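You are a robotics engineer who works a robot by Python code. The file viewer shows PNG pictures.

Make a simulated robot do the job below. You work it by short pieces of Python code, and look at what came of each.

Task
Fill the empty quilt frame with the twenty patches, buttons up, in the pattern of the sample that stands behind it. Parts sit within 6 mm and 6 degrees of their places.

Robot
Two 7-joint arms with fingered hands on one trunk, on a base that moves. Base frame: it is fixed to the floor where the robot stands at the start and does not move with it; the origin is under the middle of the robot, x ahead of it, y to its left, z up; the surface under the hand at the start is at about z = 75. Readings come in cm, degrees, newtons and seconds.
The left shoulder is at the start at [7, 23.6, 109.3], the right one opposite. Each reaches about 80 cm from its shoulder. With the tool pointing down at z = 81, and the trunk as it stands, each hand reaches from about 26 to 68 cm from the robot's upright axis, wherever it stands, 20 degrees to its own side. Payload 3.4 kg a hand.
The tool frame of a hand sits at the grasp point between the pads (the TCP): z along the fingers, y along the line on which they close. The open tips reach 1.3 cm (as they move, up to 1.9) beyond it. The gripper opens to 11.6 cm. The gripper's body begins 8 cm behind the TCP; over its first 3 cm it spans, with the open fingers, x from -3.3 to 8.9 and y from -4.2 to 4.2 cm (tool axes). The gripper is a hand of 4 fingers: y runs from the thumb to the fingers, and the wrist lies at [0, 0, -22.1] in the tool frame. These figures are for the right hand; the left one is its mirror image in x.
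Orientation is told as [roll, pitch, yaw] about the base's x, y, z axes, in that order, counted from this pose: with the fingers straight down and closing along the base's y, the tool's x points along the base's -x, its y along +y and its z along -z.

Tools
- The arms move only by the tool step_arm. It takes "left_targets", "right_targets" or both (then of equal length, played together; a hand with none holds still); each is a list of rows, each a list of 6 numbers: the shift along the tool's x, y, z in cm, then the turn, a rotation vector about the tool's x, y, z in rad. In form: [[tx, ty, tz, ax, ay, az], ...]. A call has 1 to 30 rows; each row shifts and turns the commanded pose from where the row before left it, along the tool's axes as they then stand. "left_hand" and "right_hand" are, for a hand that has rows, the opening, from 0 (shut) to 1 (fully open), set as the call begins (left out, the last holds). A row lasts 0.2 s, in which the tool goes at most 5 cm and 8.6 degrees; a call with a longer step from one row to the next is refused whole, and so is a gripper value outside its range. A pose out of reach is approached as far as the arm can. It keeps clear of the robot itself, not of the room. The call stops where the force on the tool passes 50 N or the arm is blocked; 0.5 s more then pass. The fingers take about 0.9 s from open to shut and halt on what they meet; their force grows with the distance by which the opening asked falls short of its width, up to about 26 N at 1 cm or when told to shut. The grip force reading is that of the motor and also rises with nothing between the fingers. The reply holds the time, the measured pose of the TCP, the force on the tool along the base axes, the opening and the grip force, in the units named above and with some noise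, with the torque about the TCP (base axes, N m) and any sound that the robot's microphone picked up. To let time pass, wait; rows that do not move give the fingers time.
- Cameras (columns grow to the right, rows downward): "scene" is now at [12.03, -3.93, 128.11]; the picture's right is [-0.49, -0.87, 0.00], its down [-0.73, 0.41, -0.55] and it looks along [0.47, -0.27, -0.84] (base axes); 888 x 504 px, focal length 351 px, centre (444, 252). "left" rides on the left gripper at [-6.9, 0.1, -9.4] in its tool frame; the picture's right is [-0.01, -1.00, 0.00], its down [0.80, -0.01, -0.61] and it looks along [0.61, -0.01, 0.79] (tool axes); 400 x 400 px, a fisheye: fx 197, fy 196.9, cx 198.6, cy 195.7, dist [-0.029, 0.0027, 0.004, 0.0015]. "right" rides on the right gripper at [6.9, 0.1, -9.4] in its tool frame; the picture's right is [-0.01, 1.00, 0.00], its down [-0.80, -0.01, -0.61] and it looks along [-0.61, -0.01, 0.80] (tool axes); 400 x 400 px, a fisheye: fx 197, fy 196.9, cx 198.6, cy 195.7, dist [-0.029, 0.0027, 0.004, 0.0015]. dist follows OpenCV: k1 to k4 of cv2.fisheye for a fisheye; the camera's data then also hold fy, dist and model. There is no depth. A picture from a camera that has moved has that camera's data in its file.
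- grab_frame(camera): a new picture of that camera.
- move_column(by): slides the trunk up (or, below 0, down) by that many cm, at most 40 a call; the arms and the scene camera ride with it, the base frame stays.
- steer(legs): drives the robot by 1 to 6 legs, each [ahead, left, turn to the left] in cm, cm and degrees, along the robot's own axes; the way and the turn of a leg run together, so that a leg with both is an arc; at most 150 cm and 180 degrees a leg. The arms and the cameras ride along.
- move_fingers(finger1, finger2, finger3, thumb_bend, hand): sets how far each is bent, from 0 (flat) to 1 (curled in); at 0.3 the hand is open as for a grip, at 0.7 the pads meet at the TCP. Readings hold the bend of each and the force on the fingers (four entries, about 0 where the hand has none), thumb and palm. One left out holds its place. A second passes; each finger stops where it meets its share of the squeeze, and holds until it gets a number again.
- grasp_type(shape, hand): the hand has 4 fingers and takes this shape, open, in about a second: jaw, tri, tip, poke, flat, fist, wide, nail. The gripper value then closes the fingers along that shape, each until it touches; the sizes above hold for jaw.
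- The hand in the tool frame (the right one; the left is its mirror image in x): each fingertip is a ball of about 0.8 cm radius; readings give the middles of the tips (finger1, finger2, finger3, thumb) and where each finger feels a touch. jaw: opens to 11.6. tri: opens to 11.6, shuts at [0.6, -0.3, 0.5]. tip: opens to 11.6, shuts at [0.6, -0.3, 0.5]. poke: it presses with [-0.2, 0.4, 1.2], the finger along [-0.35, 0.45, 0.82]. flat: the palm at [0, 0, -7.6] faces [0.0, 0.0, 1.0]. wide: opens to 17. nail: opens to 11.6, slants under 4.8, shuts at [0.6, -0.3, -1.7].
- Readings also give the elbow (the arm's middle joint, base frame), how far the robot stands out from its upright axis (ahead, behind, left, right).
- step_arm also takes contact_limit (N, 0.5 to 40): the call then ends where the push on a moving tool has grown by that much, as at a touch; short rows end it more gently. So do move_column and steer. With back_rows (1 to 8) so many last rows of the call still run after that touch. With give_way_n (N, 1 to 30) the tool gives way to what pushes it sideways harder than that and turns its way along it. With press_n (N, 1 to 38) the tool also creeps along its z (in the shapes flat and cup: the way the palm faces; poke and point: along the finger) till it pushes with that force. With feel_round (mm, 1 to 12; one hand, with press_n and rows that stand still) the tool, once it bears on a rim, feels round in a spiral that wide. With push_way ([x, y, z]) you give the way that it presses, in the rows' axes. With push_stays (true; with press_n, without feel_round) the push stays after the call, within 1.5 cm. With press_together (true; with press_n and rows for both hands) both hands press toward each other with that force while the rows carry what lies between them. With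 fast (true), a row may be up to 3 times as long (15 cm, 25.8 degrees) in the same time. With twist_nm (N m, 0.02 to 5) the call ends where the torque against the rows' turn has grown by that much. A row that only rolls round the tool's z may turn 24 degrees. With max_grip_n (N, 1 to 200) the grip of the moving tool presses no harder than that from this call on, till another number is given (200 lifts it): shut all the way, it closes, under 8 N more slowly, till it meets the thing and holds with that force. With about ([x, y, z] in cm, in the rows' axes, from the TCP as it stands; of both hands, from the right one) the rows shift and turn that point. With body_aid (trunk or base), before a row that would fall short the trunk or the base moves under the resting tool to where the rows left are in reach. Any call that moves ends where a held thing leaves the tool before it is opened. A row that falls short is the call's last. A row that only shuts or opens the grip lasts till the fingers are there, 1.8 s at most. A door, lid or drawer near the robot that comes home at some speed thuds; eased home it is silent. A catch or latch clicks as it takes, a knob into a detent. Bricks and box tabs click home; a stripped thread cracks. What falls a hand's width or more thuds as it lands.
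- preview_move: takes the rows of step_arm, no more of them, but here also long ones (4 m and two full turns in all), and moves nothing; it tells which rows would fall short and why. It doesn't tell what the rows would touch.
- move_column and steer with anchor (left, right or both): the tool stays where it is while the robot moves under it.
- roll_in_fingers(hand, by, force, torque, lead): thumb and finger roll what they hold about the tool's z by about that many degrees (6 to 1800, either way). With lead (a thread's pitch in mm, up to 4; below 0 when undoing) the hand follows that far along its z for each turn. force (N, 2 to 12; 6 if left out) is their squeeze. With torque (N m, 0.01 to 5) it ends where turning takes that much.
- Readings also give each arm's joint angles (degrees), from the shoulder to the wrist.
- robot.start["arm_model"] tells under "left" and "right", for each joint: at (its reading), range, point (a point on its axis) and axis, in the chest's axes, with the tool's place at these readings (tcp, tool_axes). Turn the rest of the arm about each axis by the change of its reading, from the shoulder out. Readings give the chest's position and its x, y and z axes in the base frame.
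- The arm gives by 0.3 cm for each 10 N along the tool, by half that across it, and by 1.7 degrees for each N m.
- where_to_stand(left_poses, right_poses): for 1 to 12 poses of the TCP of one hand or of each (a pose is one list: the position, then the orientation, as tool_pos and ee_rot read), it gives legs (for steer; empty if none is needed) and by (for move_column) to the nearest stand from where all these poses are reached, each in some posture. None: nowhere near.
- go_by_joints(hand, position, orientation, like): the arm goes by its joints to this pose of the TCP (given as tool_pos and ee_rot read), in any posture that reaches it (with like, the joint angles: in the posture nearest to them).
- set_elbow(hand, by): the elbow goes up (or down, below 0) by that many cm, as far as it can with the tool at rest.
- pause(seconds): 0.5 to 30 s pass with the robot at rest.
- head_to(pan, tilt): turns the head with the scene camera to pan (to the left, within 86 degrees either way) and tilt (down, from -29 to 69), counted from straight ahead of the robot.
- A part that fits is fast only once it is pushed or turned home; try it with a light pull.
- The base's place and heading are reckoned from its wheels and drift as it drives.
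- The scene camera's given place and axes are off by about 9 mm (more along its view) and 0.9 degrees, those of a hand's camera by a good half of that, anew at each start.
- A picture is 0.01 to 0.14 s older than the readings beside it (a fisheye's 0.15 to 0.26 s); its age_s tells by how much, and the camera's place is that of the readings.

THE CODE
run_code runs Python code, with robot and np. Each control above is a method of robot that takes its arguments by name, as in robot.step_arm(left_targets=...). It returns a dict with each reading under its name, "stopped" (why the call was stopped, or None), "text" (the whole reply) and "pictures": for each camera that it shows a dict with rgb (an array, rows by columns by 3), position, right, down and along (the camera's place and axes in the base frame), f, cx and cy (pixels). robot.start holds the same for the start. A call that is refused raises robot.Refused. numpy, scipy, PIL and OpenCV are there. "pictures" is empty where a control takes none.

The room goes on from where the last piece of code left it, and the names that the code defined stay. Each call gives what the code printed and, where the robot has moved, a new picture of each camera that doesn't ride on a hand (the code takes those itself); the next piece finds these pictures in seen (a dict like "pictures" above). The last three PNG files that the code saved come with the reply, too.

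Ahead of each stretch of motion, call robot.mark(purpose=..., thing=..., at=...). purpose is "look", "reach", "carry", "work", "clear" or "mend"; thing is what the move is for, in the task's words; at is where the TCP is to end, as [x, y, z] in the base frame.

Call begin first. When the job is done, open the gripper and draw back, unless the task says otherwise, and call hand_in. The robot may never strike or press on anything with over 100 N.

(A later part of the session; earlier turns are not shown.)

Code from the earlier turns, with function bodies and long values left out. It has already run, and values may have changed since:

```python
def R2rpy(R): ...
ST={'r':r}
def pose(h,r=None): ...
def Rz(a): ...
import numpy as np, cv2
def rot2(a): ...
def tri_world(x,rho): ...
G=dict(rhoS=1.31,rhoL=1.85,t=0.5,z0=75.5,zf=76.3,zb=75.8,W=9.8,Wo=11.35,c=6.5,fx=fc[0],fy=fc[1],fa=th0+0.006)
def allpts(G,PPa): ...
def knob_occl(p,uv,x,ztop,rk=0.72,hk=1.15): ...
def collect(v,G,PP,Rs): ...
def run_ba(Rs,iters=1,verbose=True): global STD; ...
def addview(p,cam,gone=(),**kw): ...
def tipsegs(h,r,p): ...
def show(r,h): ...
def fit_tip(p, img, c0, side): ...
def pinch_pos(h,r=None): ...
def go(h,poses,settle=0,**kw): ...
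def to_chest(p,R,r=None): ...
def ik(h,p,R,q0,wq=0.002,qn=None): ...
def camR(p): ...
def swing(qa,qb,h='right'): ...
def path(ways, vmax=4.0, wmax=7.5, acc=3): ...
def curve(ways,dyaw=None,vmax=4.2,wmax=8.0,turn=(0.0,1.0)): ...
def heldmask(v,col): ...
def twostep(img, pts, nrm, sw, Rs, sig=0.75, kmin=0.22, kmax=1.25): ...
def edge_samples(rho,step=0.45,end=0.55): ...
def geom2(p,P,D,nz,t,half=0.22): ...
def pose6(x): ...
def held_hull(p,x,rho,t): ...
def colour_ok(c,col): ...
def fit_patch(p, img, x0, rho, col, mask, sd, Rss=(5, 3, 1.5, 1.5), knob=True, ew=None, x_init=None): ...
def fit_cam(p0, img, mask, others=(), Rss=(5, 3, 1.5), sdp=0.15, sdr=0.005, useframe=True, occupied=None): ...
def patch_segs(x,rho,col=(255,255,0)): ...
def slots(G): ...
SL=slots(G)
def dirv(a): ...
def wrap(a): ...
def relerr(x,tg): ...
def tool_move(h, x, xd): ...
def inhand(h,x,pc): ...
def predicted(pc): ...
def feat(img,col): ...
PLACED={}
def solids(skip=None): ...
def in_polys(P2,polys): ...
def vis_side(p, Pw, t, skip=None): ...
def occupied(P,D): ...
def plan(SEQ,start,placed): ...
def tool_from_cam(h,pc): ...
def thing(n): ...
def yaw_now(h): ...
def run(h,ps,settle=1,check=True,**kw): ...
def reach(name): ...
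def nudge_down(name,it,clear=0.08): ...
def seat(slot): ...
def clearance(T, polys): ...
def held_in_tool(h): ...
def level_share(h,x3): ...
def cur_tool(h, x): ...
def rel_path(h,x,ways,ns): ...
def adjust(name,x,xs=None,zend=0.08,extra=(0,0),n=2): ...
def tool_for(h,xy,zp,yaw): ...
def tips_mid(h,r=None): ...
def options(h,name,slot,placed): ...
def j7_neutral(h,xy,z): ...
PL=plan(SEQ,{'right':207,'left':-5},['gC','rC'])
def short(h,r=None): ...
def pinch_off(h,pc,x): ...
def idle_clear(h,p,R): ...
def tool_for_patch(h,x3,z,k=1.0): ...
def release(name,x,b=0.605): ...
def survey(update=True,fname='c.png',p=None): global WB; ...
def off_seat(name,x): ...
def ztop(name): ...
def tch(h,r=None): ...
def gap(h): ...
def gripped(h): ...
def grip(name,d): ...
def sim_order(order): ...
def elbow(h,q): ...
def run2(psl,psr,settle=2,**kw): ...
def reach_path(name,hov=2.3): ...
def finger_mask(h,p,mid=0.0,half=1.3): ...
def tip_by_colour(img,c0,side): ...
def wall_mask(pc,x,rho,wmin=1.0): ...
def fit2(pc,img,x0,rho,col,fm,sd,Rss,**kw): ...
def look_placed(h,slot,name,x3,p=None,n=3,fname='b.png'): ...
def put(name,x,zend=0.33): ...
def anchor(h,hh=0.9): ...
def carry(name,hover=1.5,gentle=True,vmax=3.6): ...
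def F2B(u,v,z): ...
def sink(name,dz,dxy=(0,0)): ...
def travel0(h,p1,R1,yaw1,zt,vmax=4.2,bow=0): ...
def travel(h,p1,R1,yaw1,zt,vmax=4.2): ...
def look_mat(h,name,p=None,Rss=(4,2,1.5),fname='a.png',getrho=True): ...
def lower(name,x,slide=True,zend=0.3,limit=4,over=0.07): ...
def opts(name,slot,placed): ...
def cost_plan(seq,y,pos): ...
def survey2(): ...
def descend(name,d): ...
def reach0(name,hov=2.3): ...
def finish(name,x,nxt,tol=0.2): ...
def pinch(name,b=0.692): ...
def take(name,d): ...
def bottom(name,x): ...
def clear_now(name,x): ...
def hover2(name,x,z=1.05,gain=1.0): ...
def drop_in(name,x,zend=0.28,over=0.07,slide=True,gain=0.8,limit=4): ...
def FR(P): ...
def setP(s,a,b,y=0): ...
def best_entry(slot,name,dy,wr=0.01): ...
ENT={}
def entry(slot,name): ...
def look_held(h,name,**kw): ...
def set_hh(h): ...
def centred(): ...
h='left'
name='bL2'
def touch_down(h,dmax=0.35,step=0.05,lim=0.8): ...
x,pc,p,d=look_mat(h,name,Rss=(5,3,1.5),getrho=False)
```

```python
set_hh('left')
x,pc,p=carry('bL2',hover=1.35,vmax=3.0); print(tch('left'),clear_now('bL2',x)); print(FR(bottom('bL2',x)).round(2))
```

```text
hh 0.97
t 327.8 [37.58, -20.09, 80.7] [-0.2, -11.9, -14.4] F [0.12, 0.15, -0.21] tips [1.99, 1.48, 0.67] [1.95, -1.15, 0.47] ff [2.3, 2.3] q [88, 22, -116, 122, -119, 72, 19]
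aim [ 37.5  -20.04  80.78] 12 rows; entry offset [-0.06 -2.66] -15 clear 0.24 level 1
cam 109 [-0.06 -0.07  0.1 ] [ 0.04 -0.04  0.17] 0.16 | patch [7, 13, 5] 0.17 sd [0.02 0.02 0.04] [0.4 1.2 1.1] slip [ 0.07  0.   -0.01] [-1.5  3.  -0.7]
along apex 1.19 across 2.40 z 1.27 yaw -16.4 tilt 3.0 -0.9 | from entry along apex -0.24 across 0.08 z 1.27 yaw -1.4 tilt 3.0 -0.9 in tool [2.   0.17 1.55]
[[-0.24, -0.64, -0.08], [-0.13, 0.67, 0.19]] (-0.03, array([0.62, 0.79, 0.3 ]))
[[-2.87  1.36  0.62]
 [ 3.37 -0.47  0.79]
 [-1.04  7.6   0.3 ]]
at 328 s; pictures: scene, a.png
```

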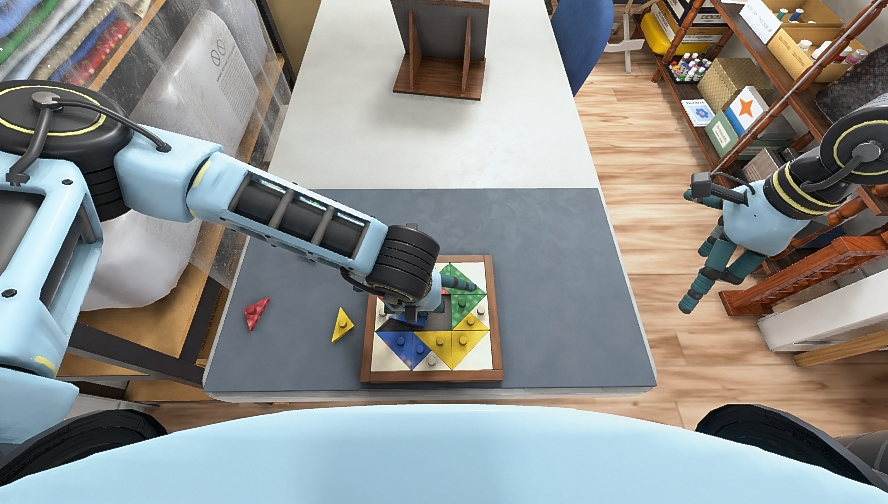

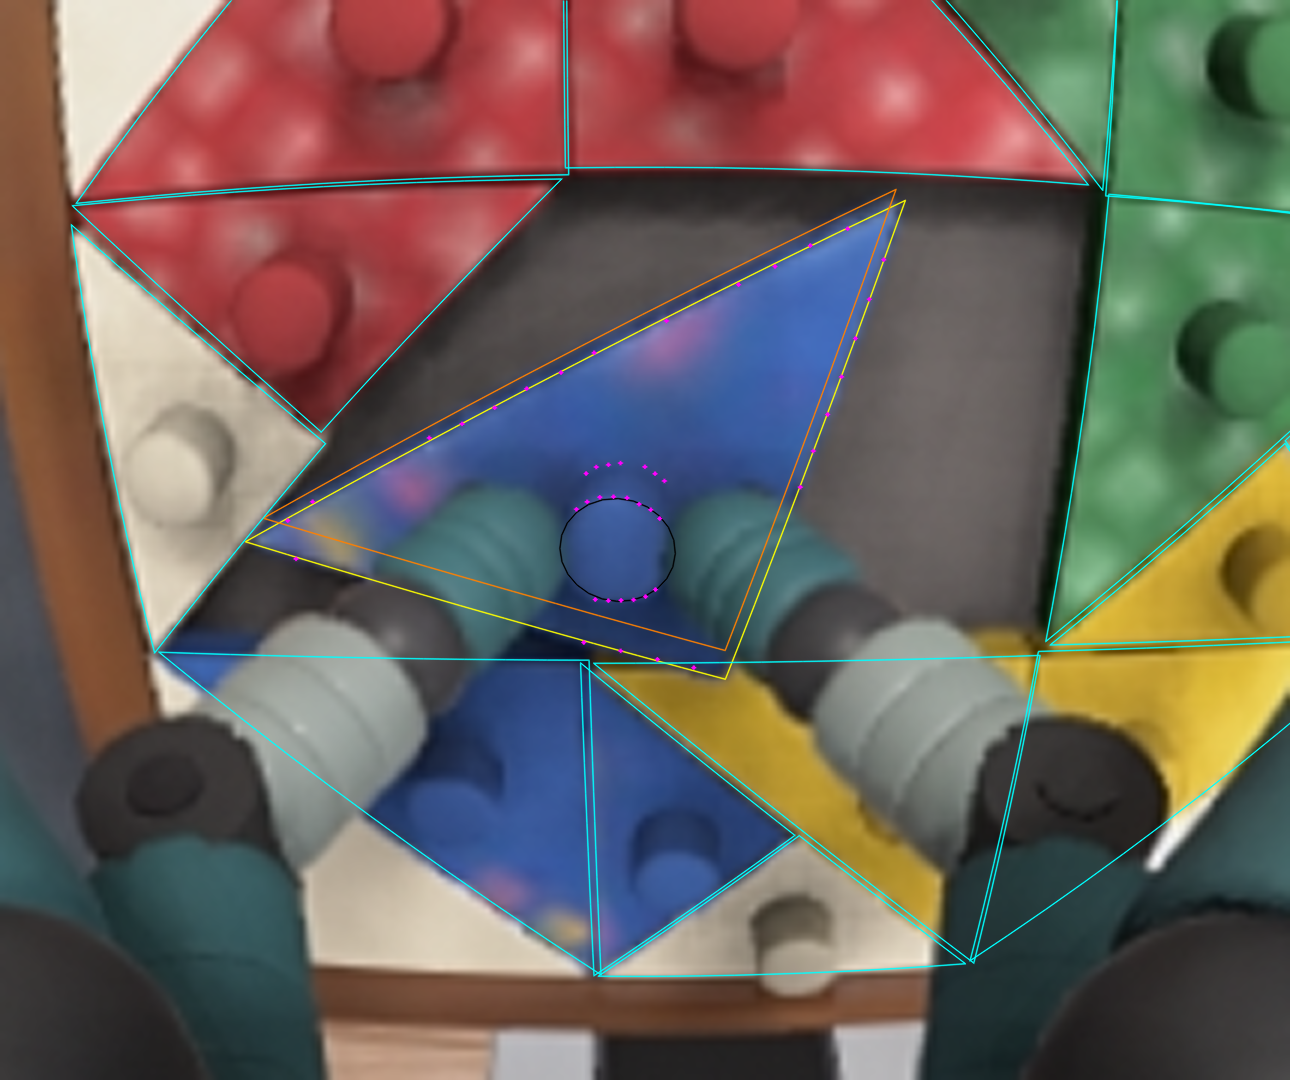

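```python
x,pc,p=lower('bL2',x,zend=0.26,over=0.05); print(FR(bottom('bL2',x)).round(2),ST['r']['left_finger forces'])
```

```text
t 331.6 [37.5, -16.75, 79.52] [3.1, -11.5, 1.3] F [-0.38, -2.6, 0.58] tips [1.91, 1.42, 0.66] [1.86, -1.3, 0.46] ff [0.8, 3.5] q [88, 23, -118, 123, -117, 76, 33]
cam 109 [-0.11 -0.05  0.03] [ 0.07 -0.05  0.06] 0.16 | patch [7, 17, 0] 0.16 sd [0.02 0.02 0.04] [0.4 1.5 1.5] slip [-0.08 -0.18 -0.04] [-0.2 -1.4 -2.7]
along apex -0.07 across -0.13 z 0.18 yaw -0.1 tilt -1.4 -2.5 | from seat: along apex -0.04 across 0.03 z 0.18 yaw -0.1 tilt -1.4 -2.5 level 1 off 0.04 touch [[-0.09, -0.68, -0.05], [0.06, 0.64, 0.2]]
[[-3.35  3.46 -0.4 ]
 [ 3.15  3.45 -0.71]
 [-3.34  9.96 -0.5 ]] [0.0, 0.8, 3.5, 0.1, 0.0, 0.0]
at 332 s; pictures: scene, a.png
```

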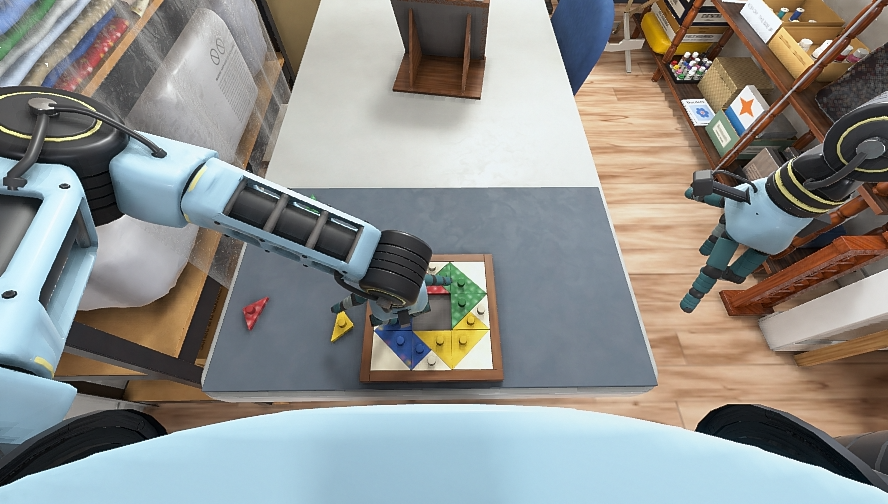

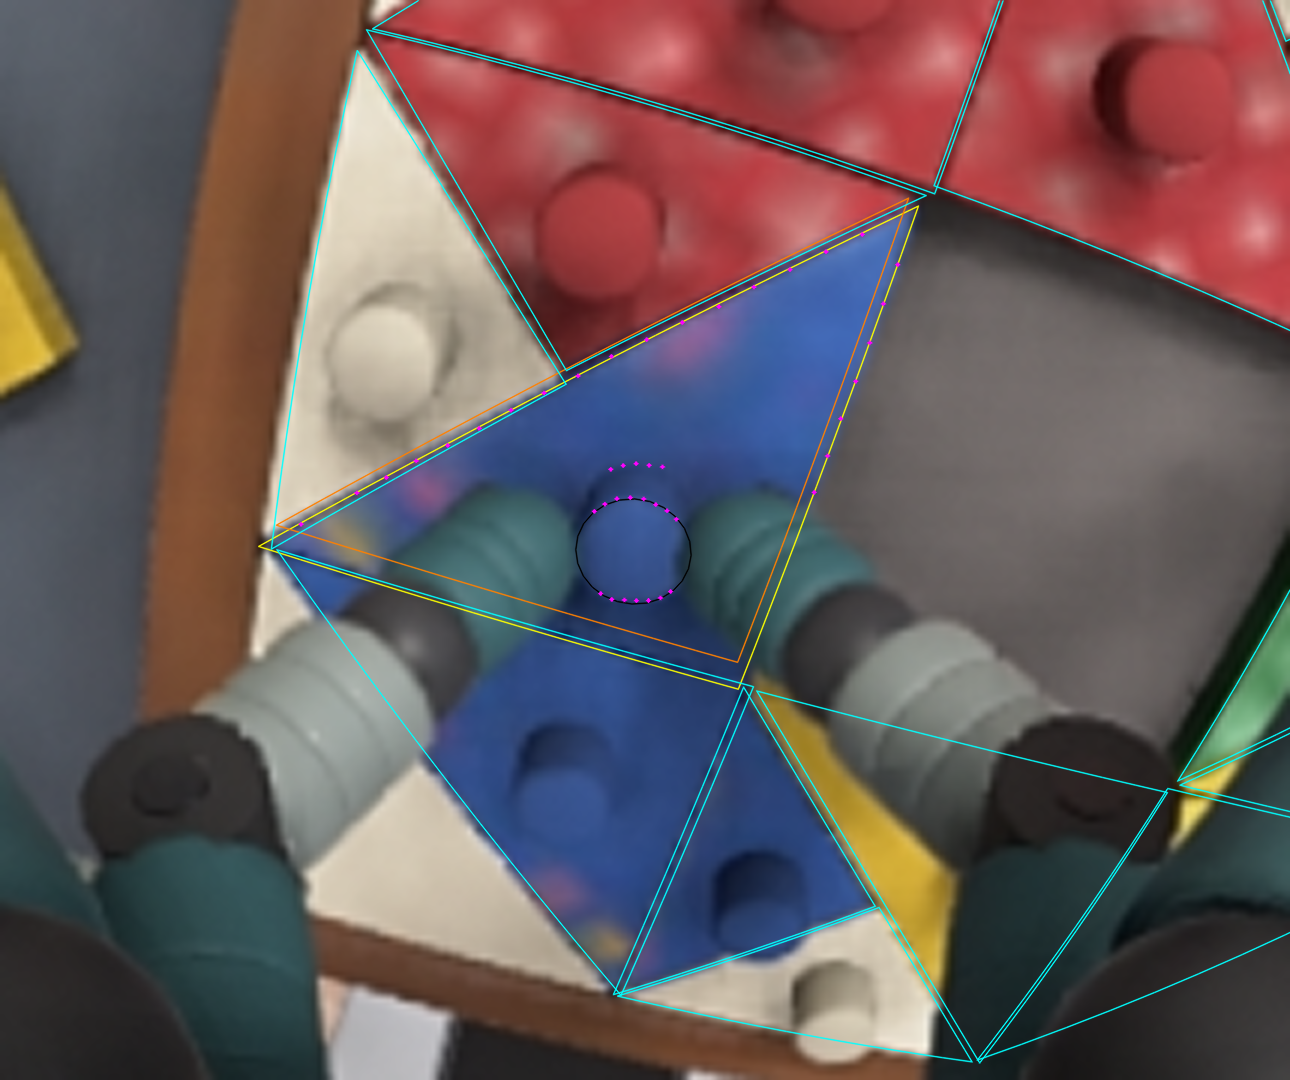

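```python
seat_old=seat; SEATS={'yM':(-2.08,-0.10),'gM':(0.0,-2.05),'rM':(2.06,-0.10),'bM':(0.0,1.95)}
def seat(slot):
    if slot in SEATS: return np.r_[F2B(*SEATS[slot],0)[:2],SL[slot][2]]
    return seat_old(slot)
GRIPZ=1.25
def fingers_ok(h): f=np.array(ST['r'][h+'_fingertips']); return f[1:3,2].max()<0.62 and abs(f[1,1]+f[2,1])<0.25
def grip(name,d):
    h=PL[name][0]
    assert ST['fitok'] and np.linalg.norm(d[:2])<0.7 and fingers_ok(h)
    x,pc,p,d=descend(name,d); it=ST['it']
    if abs(it[1])>0.28 or abs(it[0])>0.3 or it[2]<-1.45:
        assert ST['fitok']; x,pc,p,d=descend(name,d); it=ST['it']
    assert ST['fitok'] and abs(it[1])<0.3 and abs(it[0])<0.3 and it[2]>-1.45
    r=ST['r']=robot.move_fingers(finger2=0.657,finger3=0.657,hand=h); short(h); print('touch',tch(h))
    p0,Ra=pose(h); dx=Rz(R2rpy(Ra)[2])@np.array([it[0] if abs(it[0])>0.06 else 0,0,0]); gapz=-it[2]-1.04
    if not(tch(h) and any(t and t[2]>0.4 for t in tch(h))):
        zs=([gapz-0.12] if gapz>0.2 else [0.03]); zs+=[zs[0]+0.05*i for i in range(1,7)]
        r=run(h,[(p0,Ra)]+[(p0+dx-[0,0,z],Ra) for z in zs],settle=1,check=False,contact_limit=0.9); short(h); print('touch',tch(h),'went',round(p0[2]-pose(h)[0][2],2))
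    r=ST['r']=robot.move_fingers(finger2=0.692,finger3=0.692,hand=h); short(h); print('touch',tch(h),'gap',round(gap(h),2))
    out=look_mat(h,name,Rss=(5,3,1.5),getrho=False); f=np.array(ST['r'][h+'_fingertips']); print('tip heights',(-ST['it'][2]-(f[1:3,2]-0.5)).round(2)); set_hh(h)
    return out
x,pc,p,d=finish('bL2',x,'yS2'); print(fingers_ok('left'))
```

```text
t 332.5 [37.59, -16.73, 79.47] [3.1, -11.4, 1.3] F [-0.08, -0.92, 0.15] tips [1.91, 1.73, 0.67] [1.87, -1.71, 0.57] ff [0.0, 0.3] q [88, 23, -118, 123, -117, 76, 33]
placed: cam 113 0.18 | patch [7, 17, 0] 0.13 along apex -0.04 across -0.14 z -0.01 yaw -0.0 tilt -0.2 0.1
t 334.8 [39.49, -7.58, 79.85] [0.1, -11.9, -30.1] F [0.47, -0.19, -0.01] tips [1.88, 1.83, 0.56] [1.88, -1.82, 0.48] ff [0.0, 0.0] q [91, 54, -127, 137, -131, 63, -11]
aim [39.53 -7.6  79.82] 6 rows; elbow [ 32.5  30.8 115.3]
cam 61 [-0.17 -0.03 -0.05] 0.25 | patch [8, 10, 5] 0.14 moved [0.01 0.02] -0.1 rho 1.333 | from pinch [ 0.06 -0.2  -2.31]
survey cam 162 [-0.02 -0.15 -0.06] 0.17
gC [0, 18, 1] [-0.08 0.01 0.3] was [-0.02 0.03 0.5]
rC [0, 18, 0] [-0.03 0.01 0.2] was [-0.03 0.01 -0.1]
yC [0, 18, 3] [-0.01 0.09 0.1] was [0.00 0.04 -0.2]
bC [2, 16, 1] [0.07 -0.10 -0.3] was [0.02 -0.11 0.0]
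wT [8, 8, 8] [-0.07 0.04 -0.2] was [-0.03 0.04 -0.2]
gs [8, 0, 5] [-0.20 -0.21 -0.2] was [-0.09 -0.03 -0.7]
rE [12, 18, 0] [-0.00 -0.22 0.1] was [-0.00 -0.15 -0.1]
wR [8, 12, 8] [-0.09 -0.04 0.1] was [-0.09 -0.03 0.2]
wB [8, 12, 8] [-0.05 0.02 0.1] was [-0.06 0.04 0.1]
bs [8, 3, 8] [-0.20 -0.10 0.2] was [-0.08 -0.08 0.0]
yE [12, 18, 0] [0.04 -0.15 0.3] was [-0.02 -0.12 0.2]
wL [0, 8, 7] [-0.10 -0.08 1.0] was [-0.02 -0.13 1.3]
ys [8, 0, 6] [0.05 -0.05 -0.1] was [0.01 -0.12 -0.3]
rs [6, 0, 3] [-0.10 -0.08 -0.2] was [-0.04 -0.08 -0.3]
gE [12, 18, 0] [0.02 -0.14 -0.4] was [-0.03 -0.09 -0.3]
bE [12, 13, 0] [0.02 -0.17 0.5] was [-0.04 -0.14 -0.0]
True
at 335 s; pictures: scene, b.png, a.png, c.png
```

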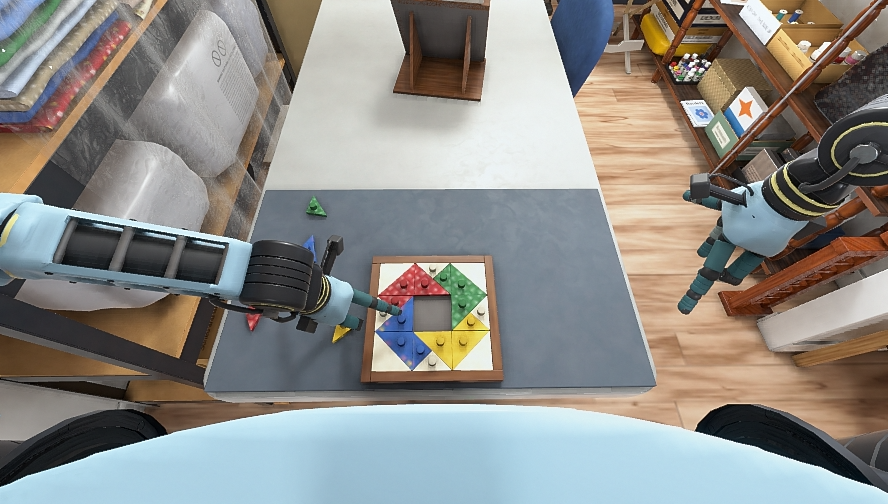

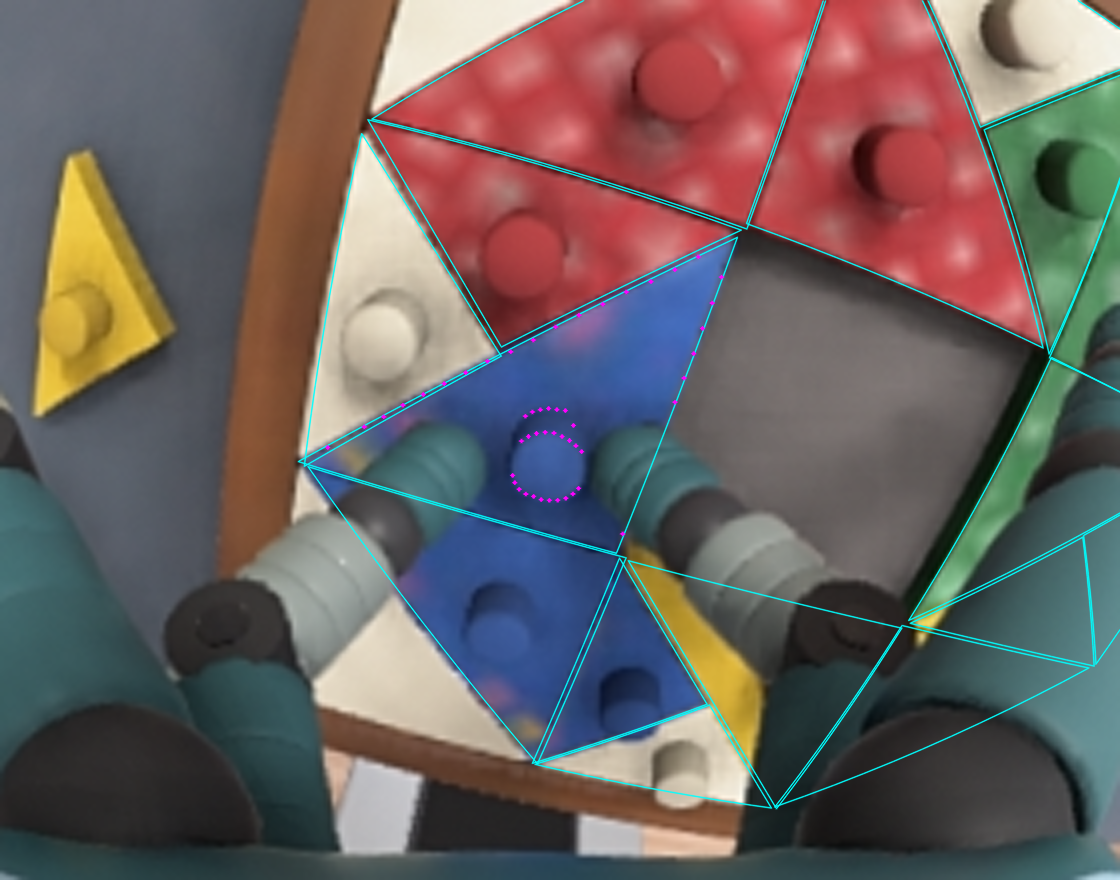

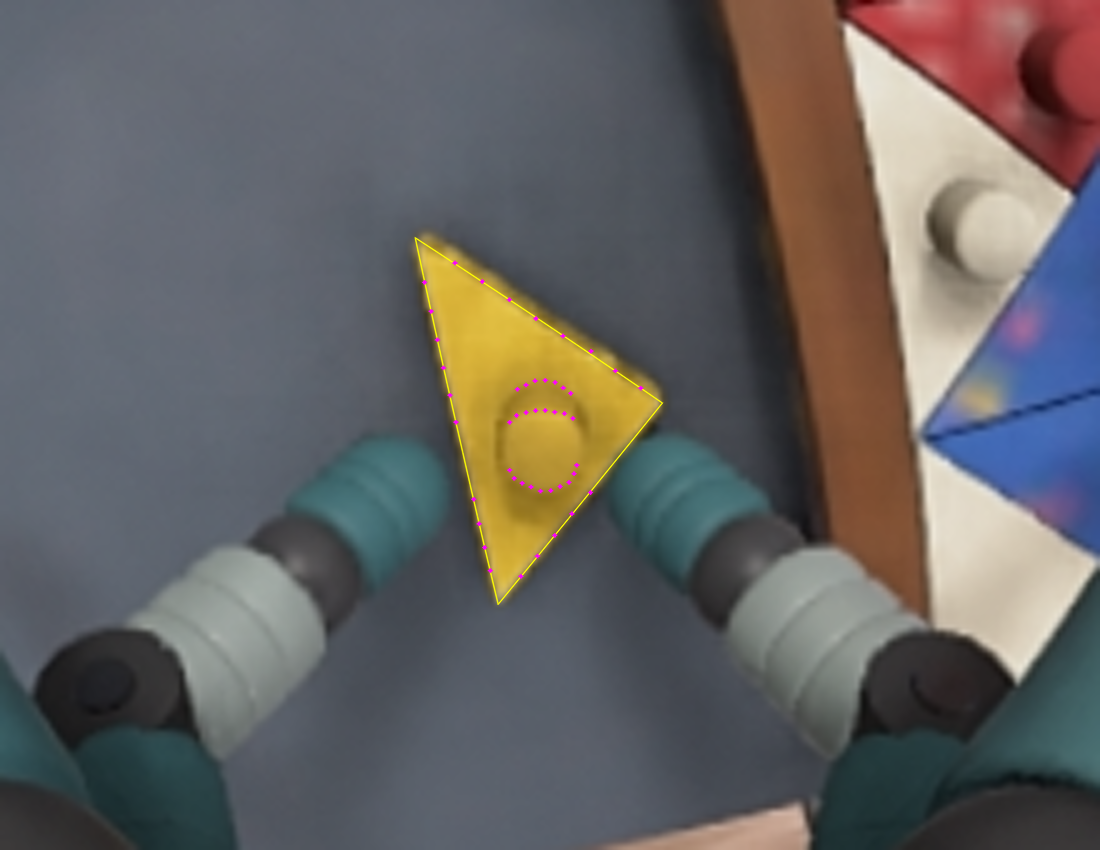

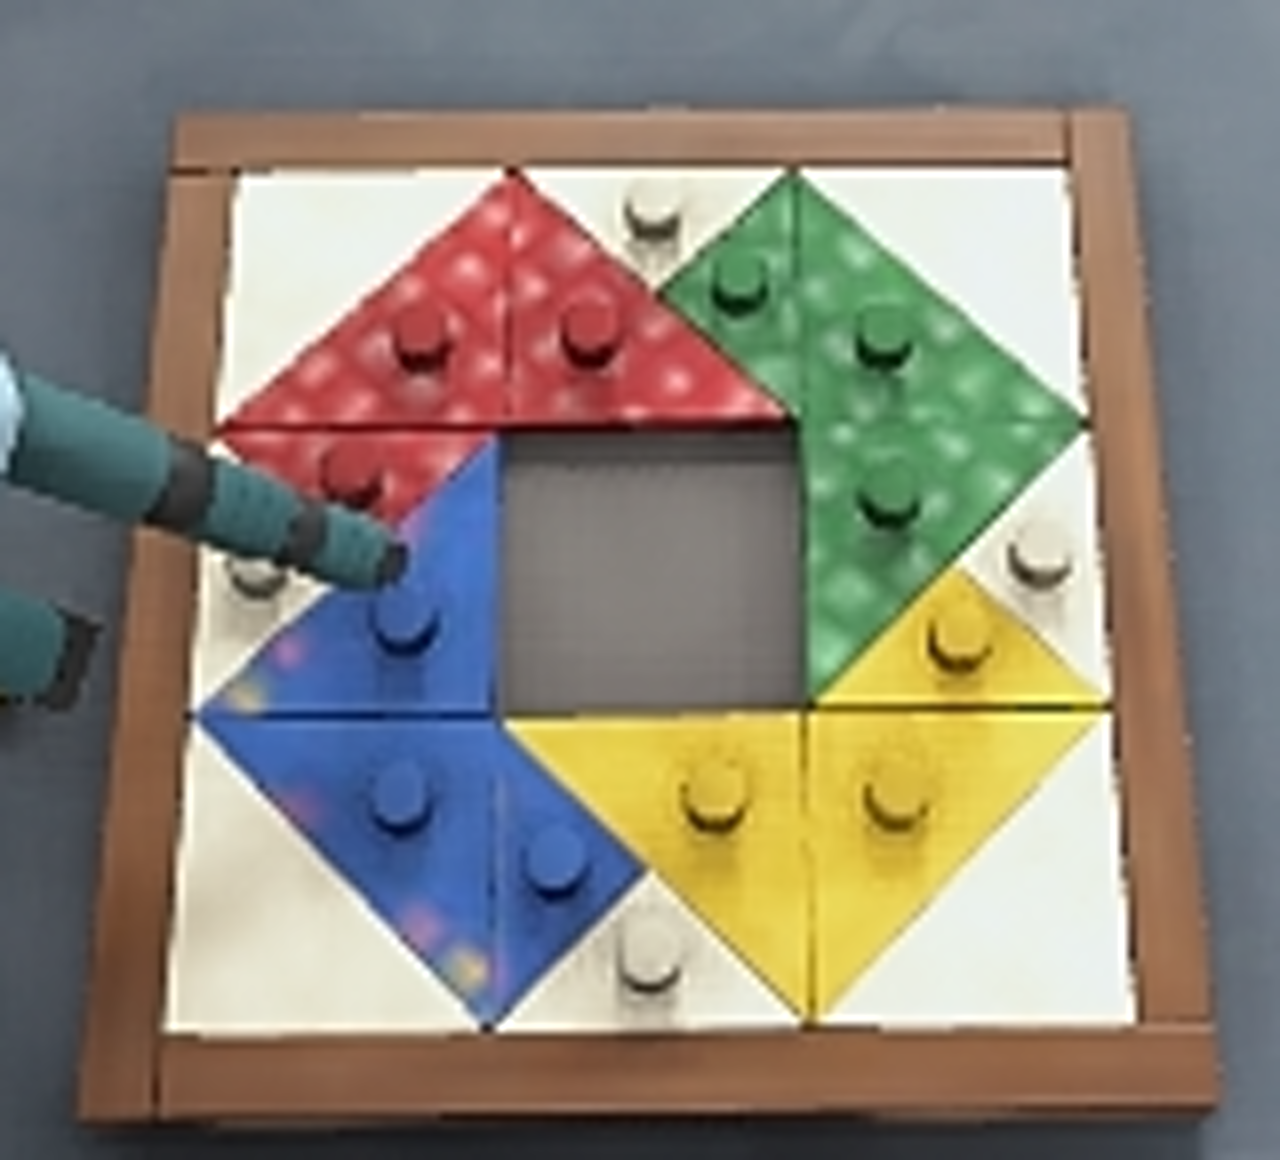

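```python
setP('rE',0.0,-0.17,0); setP('bE',-0.01,-0.15,0.2); setP('gE',-0.01,-0.11,-0.3); setP('yE',0.0,-0.13,0.2)
for s in ('yE','gE','rE','bE'): print(s,FR(tri_world(PLACED[s][1],G['rhoL'])).round(2).tolist())
for dy in (0,-10,-14,-18,14):
    xe,c=best_entry('yM','yS2',dy); print(dy,round(c,2),(rot2(G['fa']).T@(xe-seat('yM'))[:2]).round(2))
x,pc,p,d=grip('yS2',d)
```

```text
yE [[-3.41, -3.36], [-3.43, 3.15], [-9.92, -3.38]]
gE [[3.35, -3.42], [-3.15, -3.39], [3.32, -9.93]]
rE [[3.45, 3.39], [3.45, -3.11], [9.96, 3.39]]
bE [[-3.37, 3.43], [3.14, 3.46], [-3.39, 9.94]]
0 0.17 [0.24 0.12]
-10 0.22 [ 0.84 -0.11]
-14 0.27 [ 1.09 -0.2 ]
-18 0.33 [ 1.35 -0.29]
14 0.27 [1.09 0.44]
t 336.2 [39.4, -7.68, 78.87] [-0.1, -11.9, -30.0] F [0.02, 0.1, 0.34] tips [1.88, 1.83, 0.56] [1.88, -1.82, 0.48] ff [0.1, 0.0] q [89, 53, -127, 136, -132, 62, -10]
cam 51 [-0.24  0.07  0.05] 0.34 | patch [7, 9, 5] 0.15 moved [-0.    0.01] -0.1 rho 1.333 | from pinch [-0.03 -0.04 -1.27]
t 337.0 [39.38, -7.7, 78.88] [-0.1, -11.9, -30.0] F [0.0, 0.08, 0.02] tips [1.94, 1.48, 0.49] [1.9, -1.55, 0.51] ff [0.0, 0.0] q [89, 53, -127, 136, -132, 62, -10]
touch None
STOPPED stopped in row 8 (left hand): the force on the tool changed by as much as was asked; the commanded pose now lies on the row's line, as far along as the tool got
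t 339.3 [39.42, -7.66, 78.35] [-0.1, -11.8, -30.0] F [-0.3, 0.1, 0.2] tips [1.94, 1.48, 0.49] [1.95, -1.65, 0.39] ff [0.1, 0.0] q [89, 53, -128, 135, -133, 62, -10]
touch None went 0.53
t 340.4 [39.3, -7.77, 78.69] [-0.2, -11.8, -30.0] F [-0.28, 0.42, 1.46] tips [1.88, 1.13, 0.45] [1.86, -1.41, 0.6] ff [2.5, 5.4] q [89, 53, -127, 135, -132, 62, -10]
touch [[-0.02, -0.3, 0.35], [0.25, 0.11, 0.71]] gap 2.54
cam 50 [-0.14  0.02  0.08] 0.32 | patch [7, 6, 4] 0.29 moved [-0.09 -0.03] 0.2 rho 1.333 | from pinch [ 0.03  0.14 -1.08]
tip heights [1.13 0.98]
hh 1.04
at 340 s; pictures: scene, a.png
```

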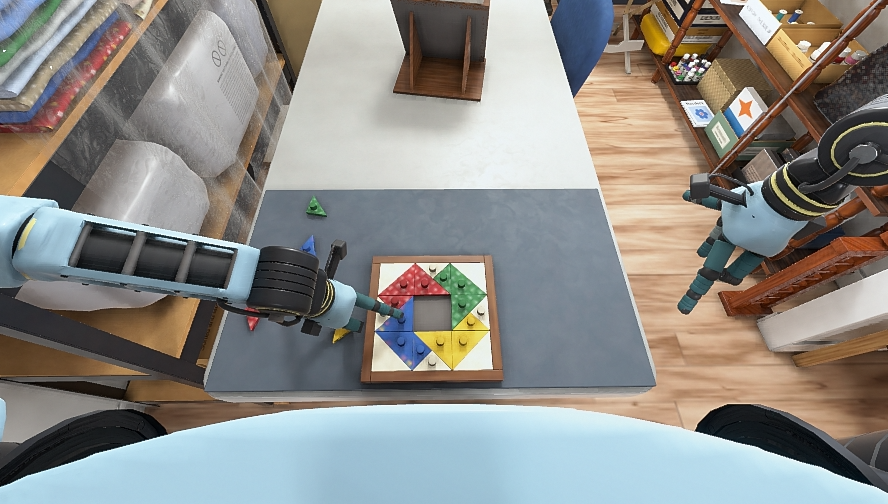

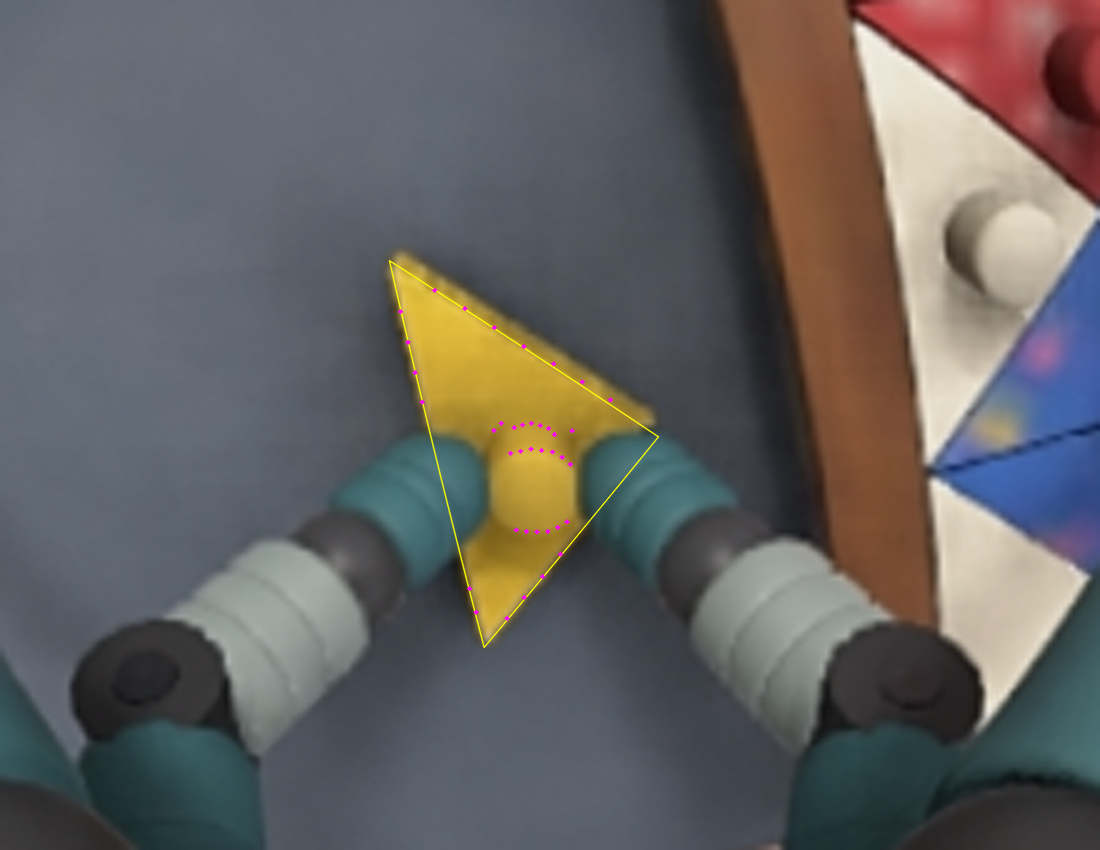

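```python
ENT['yM']=best_entry('yM','yS2',-14); ST['hh']=0.97
x,pc,p=carry('yS2',hover=1.35,vmax=3.0); print(tch('left'),clear_now('yS2',x)); print(FR(bottom('yS2',x)).round(2))
```

```text
t 344.7 [35.92, -20.72, 80.53] [-0.5, -12.0, 52.0] F [0.0, -0.11, -0.45] tips [1.86, 0.82, 0.49] [1.85, -1.65, 0.74] ff [1.9, 1.8] q [75, 15, -104, 112, -114, 90, 77]
aim [ 36.03 -20.92  80.74] 15 rows; entry offset [ 0.84 -0.52] -14 clear 0.27 level 1
cam 100 [-0.01 -0.24 -0.07] [-0.11 -0.14  0.07] 0.12 | patch [8, 6, 4] 0.16 sd [0.02 0.02 0.04] [0.3 1.  2.8] slip [ 0.21 -0.06  0.01] [3.5 5.5 5.8]
along apex 1.23 across 0.05 z 1.06 yaw -10.2 tilt 5.6 5.4 | from entry along apex 0.19 across 0.41 z 1.06 yaw 3.8 tilt 5.6 5.4 in tool [ 2.02 -0.17  1.57]
[[0.0, -0.37, 0.14], [-0.04, 0.66, -0.03]] (-0.09, array([0.18, 0.81, 0.17]))
[[ 1.1  -0.2   0.18]
 [-1.49  3.53  0.81]
 [-2.67 -2.82  0.17]]
at 345 s; pictures: scene, a.png
```

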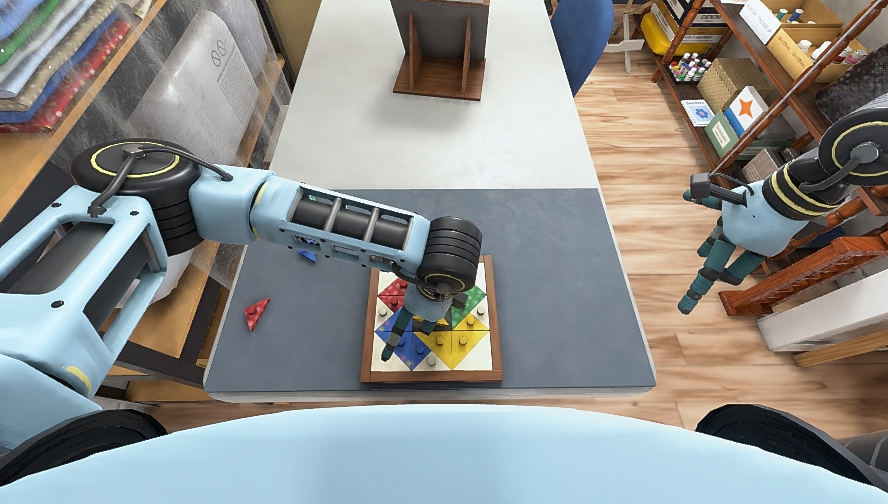

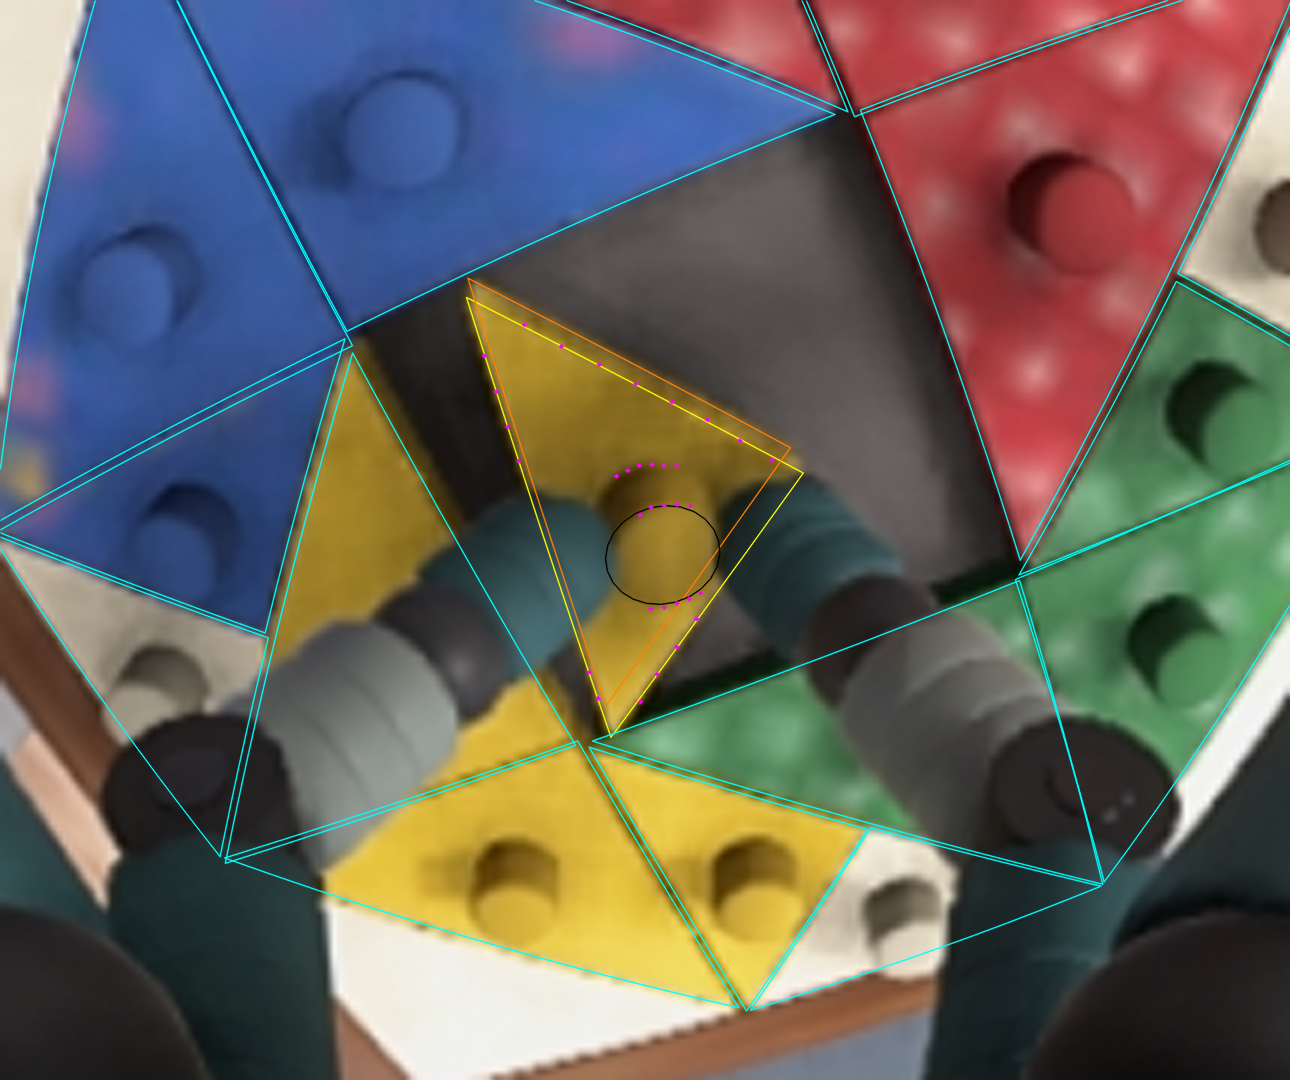

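```python
x,pc,p=look_held('left','yS2',p=p,fname=None); print(relerr(x,ST['entry']),level_share('left',ST['entry']),level_share('left',seat('yM')))
x,pc,p=lower('yS2',x,zend=0.28,over=0.06); print(FR(bottom('yS2',x)).round(2),ST['r']['left_finger forces'])
```

```text
cam 100 [-0.01 -0.24 -0.07] [-0.11 -0.14  0.07] 0.12 | patch [8, 6, 4] 0.16 sd [0.02 0.02 0.04] [0.3 0.9 2.2] slip [0.01 0.01 0.01] [-0.2  0.2  1. ]
along apex 0.19 across 0.41 z 1.06 yaw 3.8 tilt 5.8 6.4 1 1
t 347.1 [34.21, -20.29, 79.52] [-7.9, -8.0, 63.0] F [-0.15, 0.48, 0.24] tips [1.86, 0.82, 0.49] [1.85, -1.65, 0.74] ff [1.9, 1.8] q [72, 18, -105, 119, -123, 89, 93]
cam 90 [ 0.04 -0.09 -0.03] [-0.04 -0.27  0.32] 0.08 | patch [6, 6, 4] 0.09 sd [0.01 0.03 0.04] [0.4 0.9 1.8] slip [ 0.03  0.   -0.01] [0.9 1.4 1.5]
along apex -0.00 across -0.18 z 0.30 yaw 0.3 tilt 1.7 1.7 | from seat: along apex 0.14 across -0.08 z 0.30 yaw 0.3 tilt 1.7 1.7 level 1 off 0.17 touch [[0.07, -0.53, 0.08], [-0.01, 0.61, -0.07]]
[[-0.06 -0.15 -0.46]
 [-3.32  3.08 -0.27]
 [-3.28 -3.41 -0.46]] [0.0, 1.9, 1.8, 0.0, 0.1, 0.1]
at 347 s; pictures: scene, a.png
```

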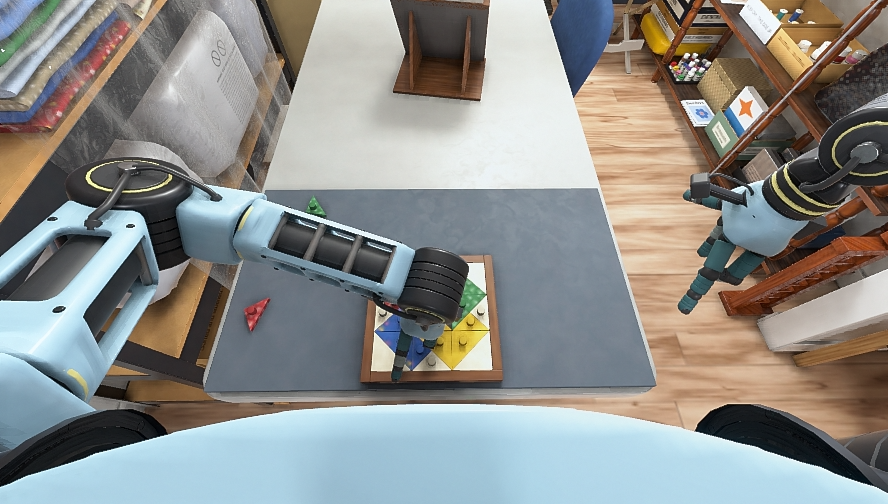

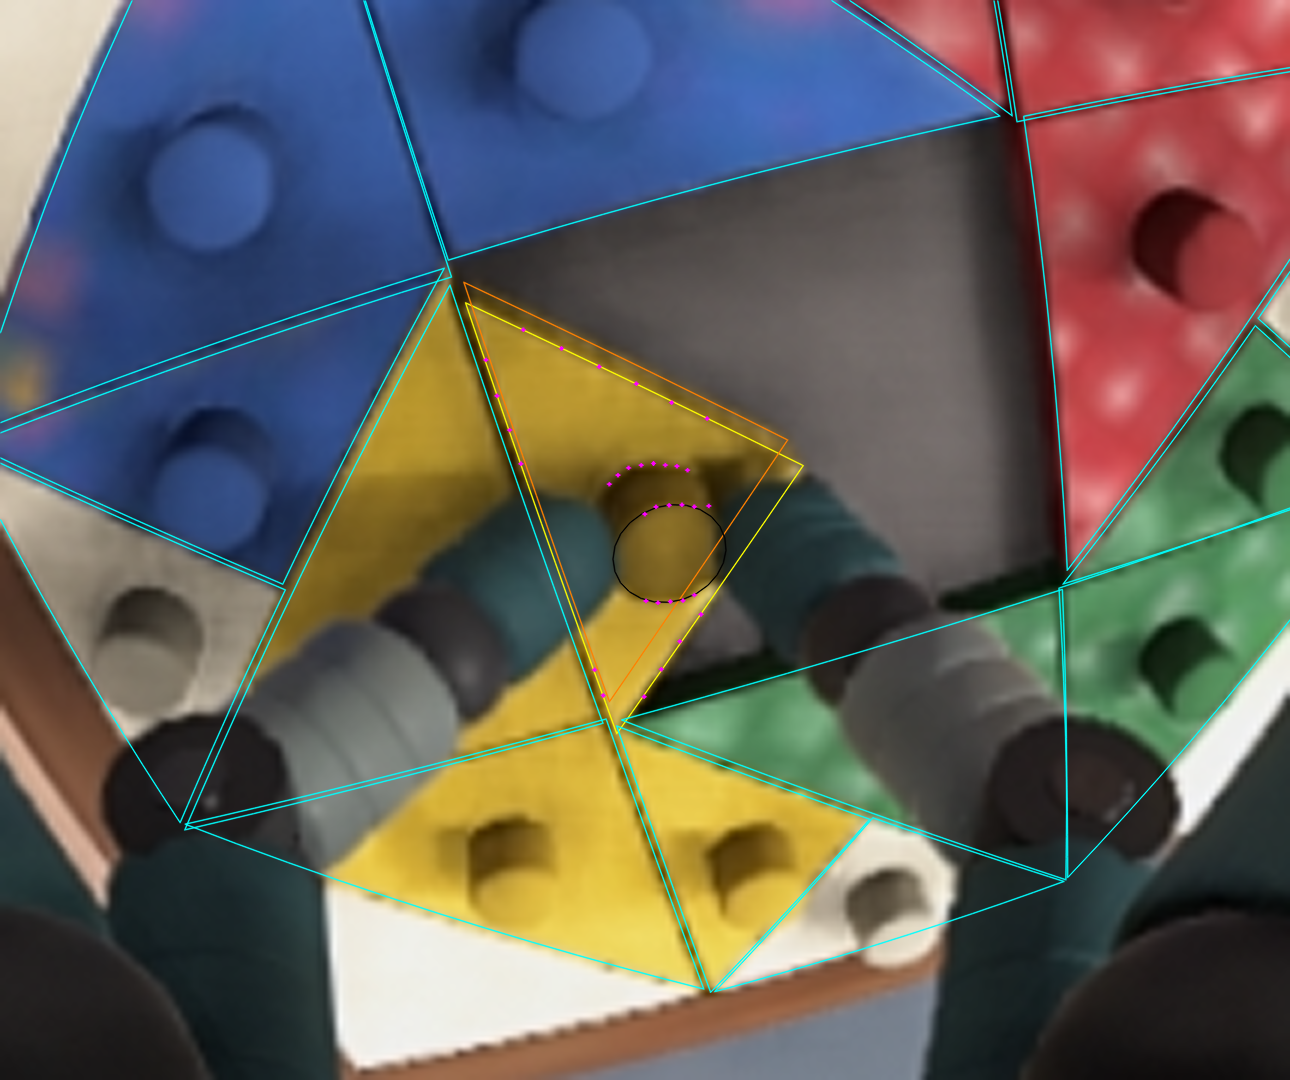

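```python
x,pc,p=look_held('left','yS2')
print(relerr(x,seat('yM')), FR(bottom('yS2',x)), ST['fitok'])
print(FR(np.r_[seat('yM')[:2],0][None]))
```

```text
cam 90 [ 0.04 -0.09 -0.03] [-0.04 -0.27  0.32] 0.08 | patch [6, 6, 4] 0.11 sd [0.01 0.03 0.04] [0.4 0.8 1.8] slip [ 0.   -0.   -0.01] [-0.   0.2  0.6]
along apex 0.15 across -0.07 z 0.30 yaw 0.3 tilt 1.9 2.3 [[-0.06226332 -0.13826937 -0.4732216 ]
 [-3.31945076  3.084014   -0.23877458]
 [-3.28786264 -3.4005231  -0.44965832]] True
[[ -2.08        -0.1        -77.42604126]]
at 347 s; pictures: a.png
```

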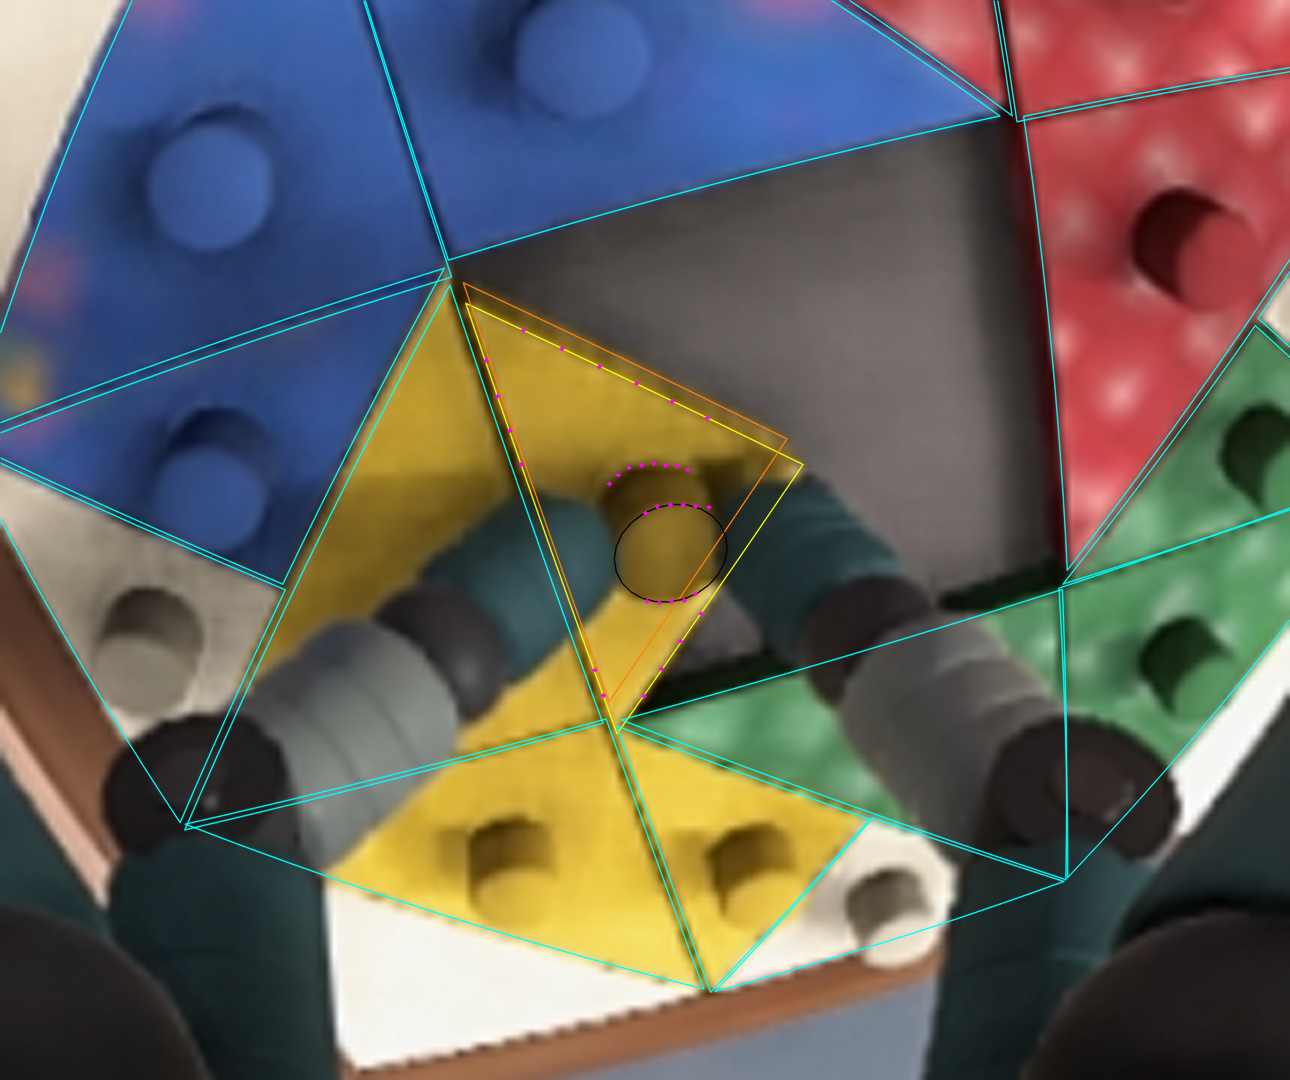

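```python
robot.mark(purpose='carry',thing=thing('yS2'),at=[float(q) for q in pose('left')[0]+[-0.12,0.03,-0.1]])
x,pc,p=adjust('yS2',x,zend=0.2,n=1)
print(FR(bottom('yS2',x)), ST['fitok'], off_seat('yS2',x))
```

```text
t 347.7 [34.13, -20.08, 79.54] [-8.0, -7.9, 63.0] F [0.29, -0.11, -0.02] tips [1.86, 0.82, 0.49] [1.85, -1.65, 0.74] ff [1.8, 2.1] q [72, 19, -106, 119, -124, 89, 93]
cam 87 [-0.02 -0.02  0.04] [ 0.08 -0.03  0.04] 0.11 | patch [7, 0, 4] 0.09 sd [0.02 0.03 0.05] [0.8 1.1 1.8] slip [ 0.   -0.    0.01] [ 0.  -0.5 -0.4]
along apex -0.13 across -0.10 z 0.22 yaw 0.7 tilt 1.4 1.9 | from seat: along apex 0.02 across 0.00 z 0.22 yaw 0.7 tilt 1.4 1.9
[[-0.18376864 -0.05427336 -0.54264264]
 [-3.46612906  3.14553536 -0.3564176 ]
 [-3.38533913 -3.3400765  -0.51454051]] True 0.05341314943028081
at 348 s; pictures: scene, a.png
```

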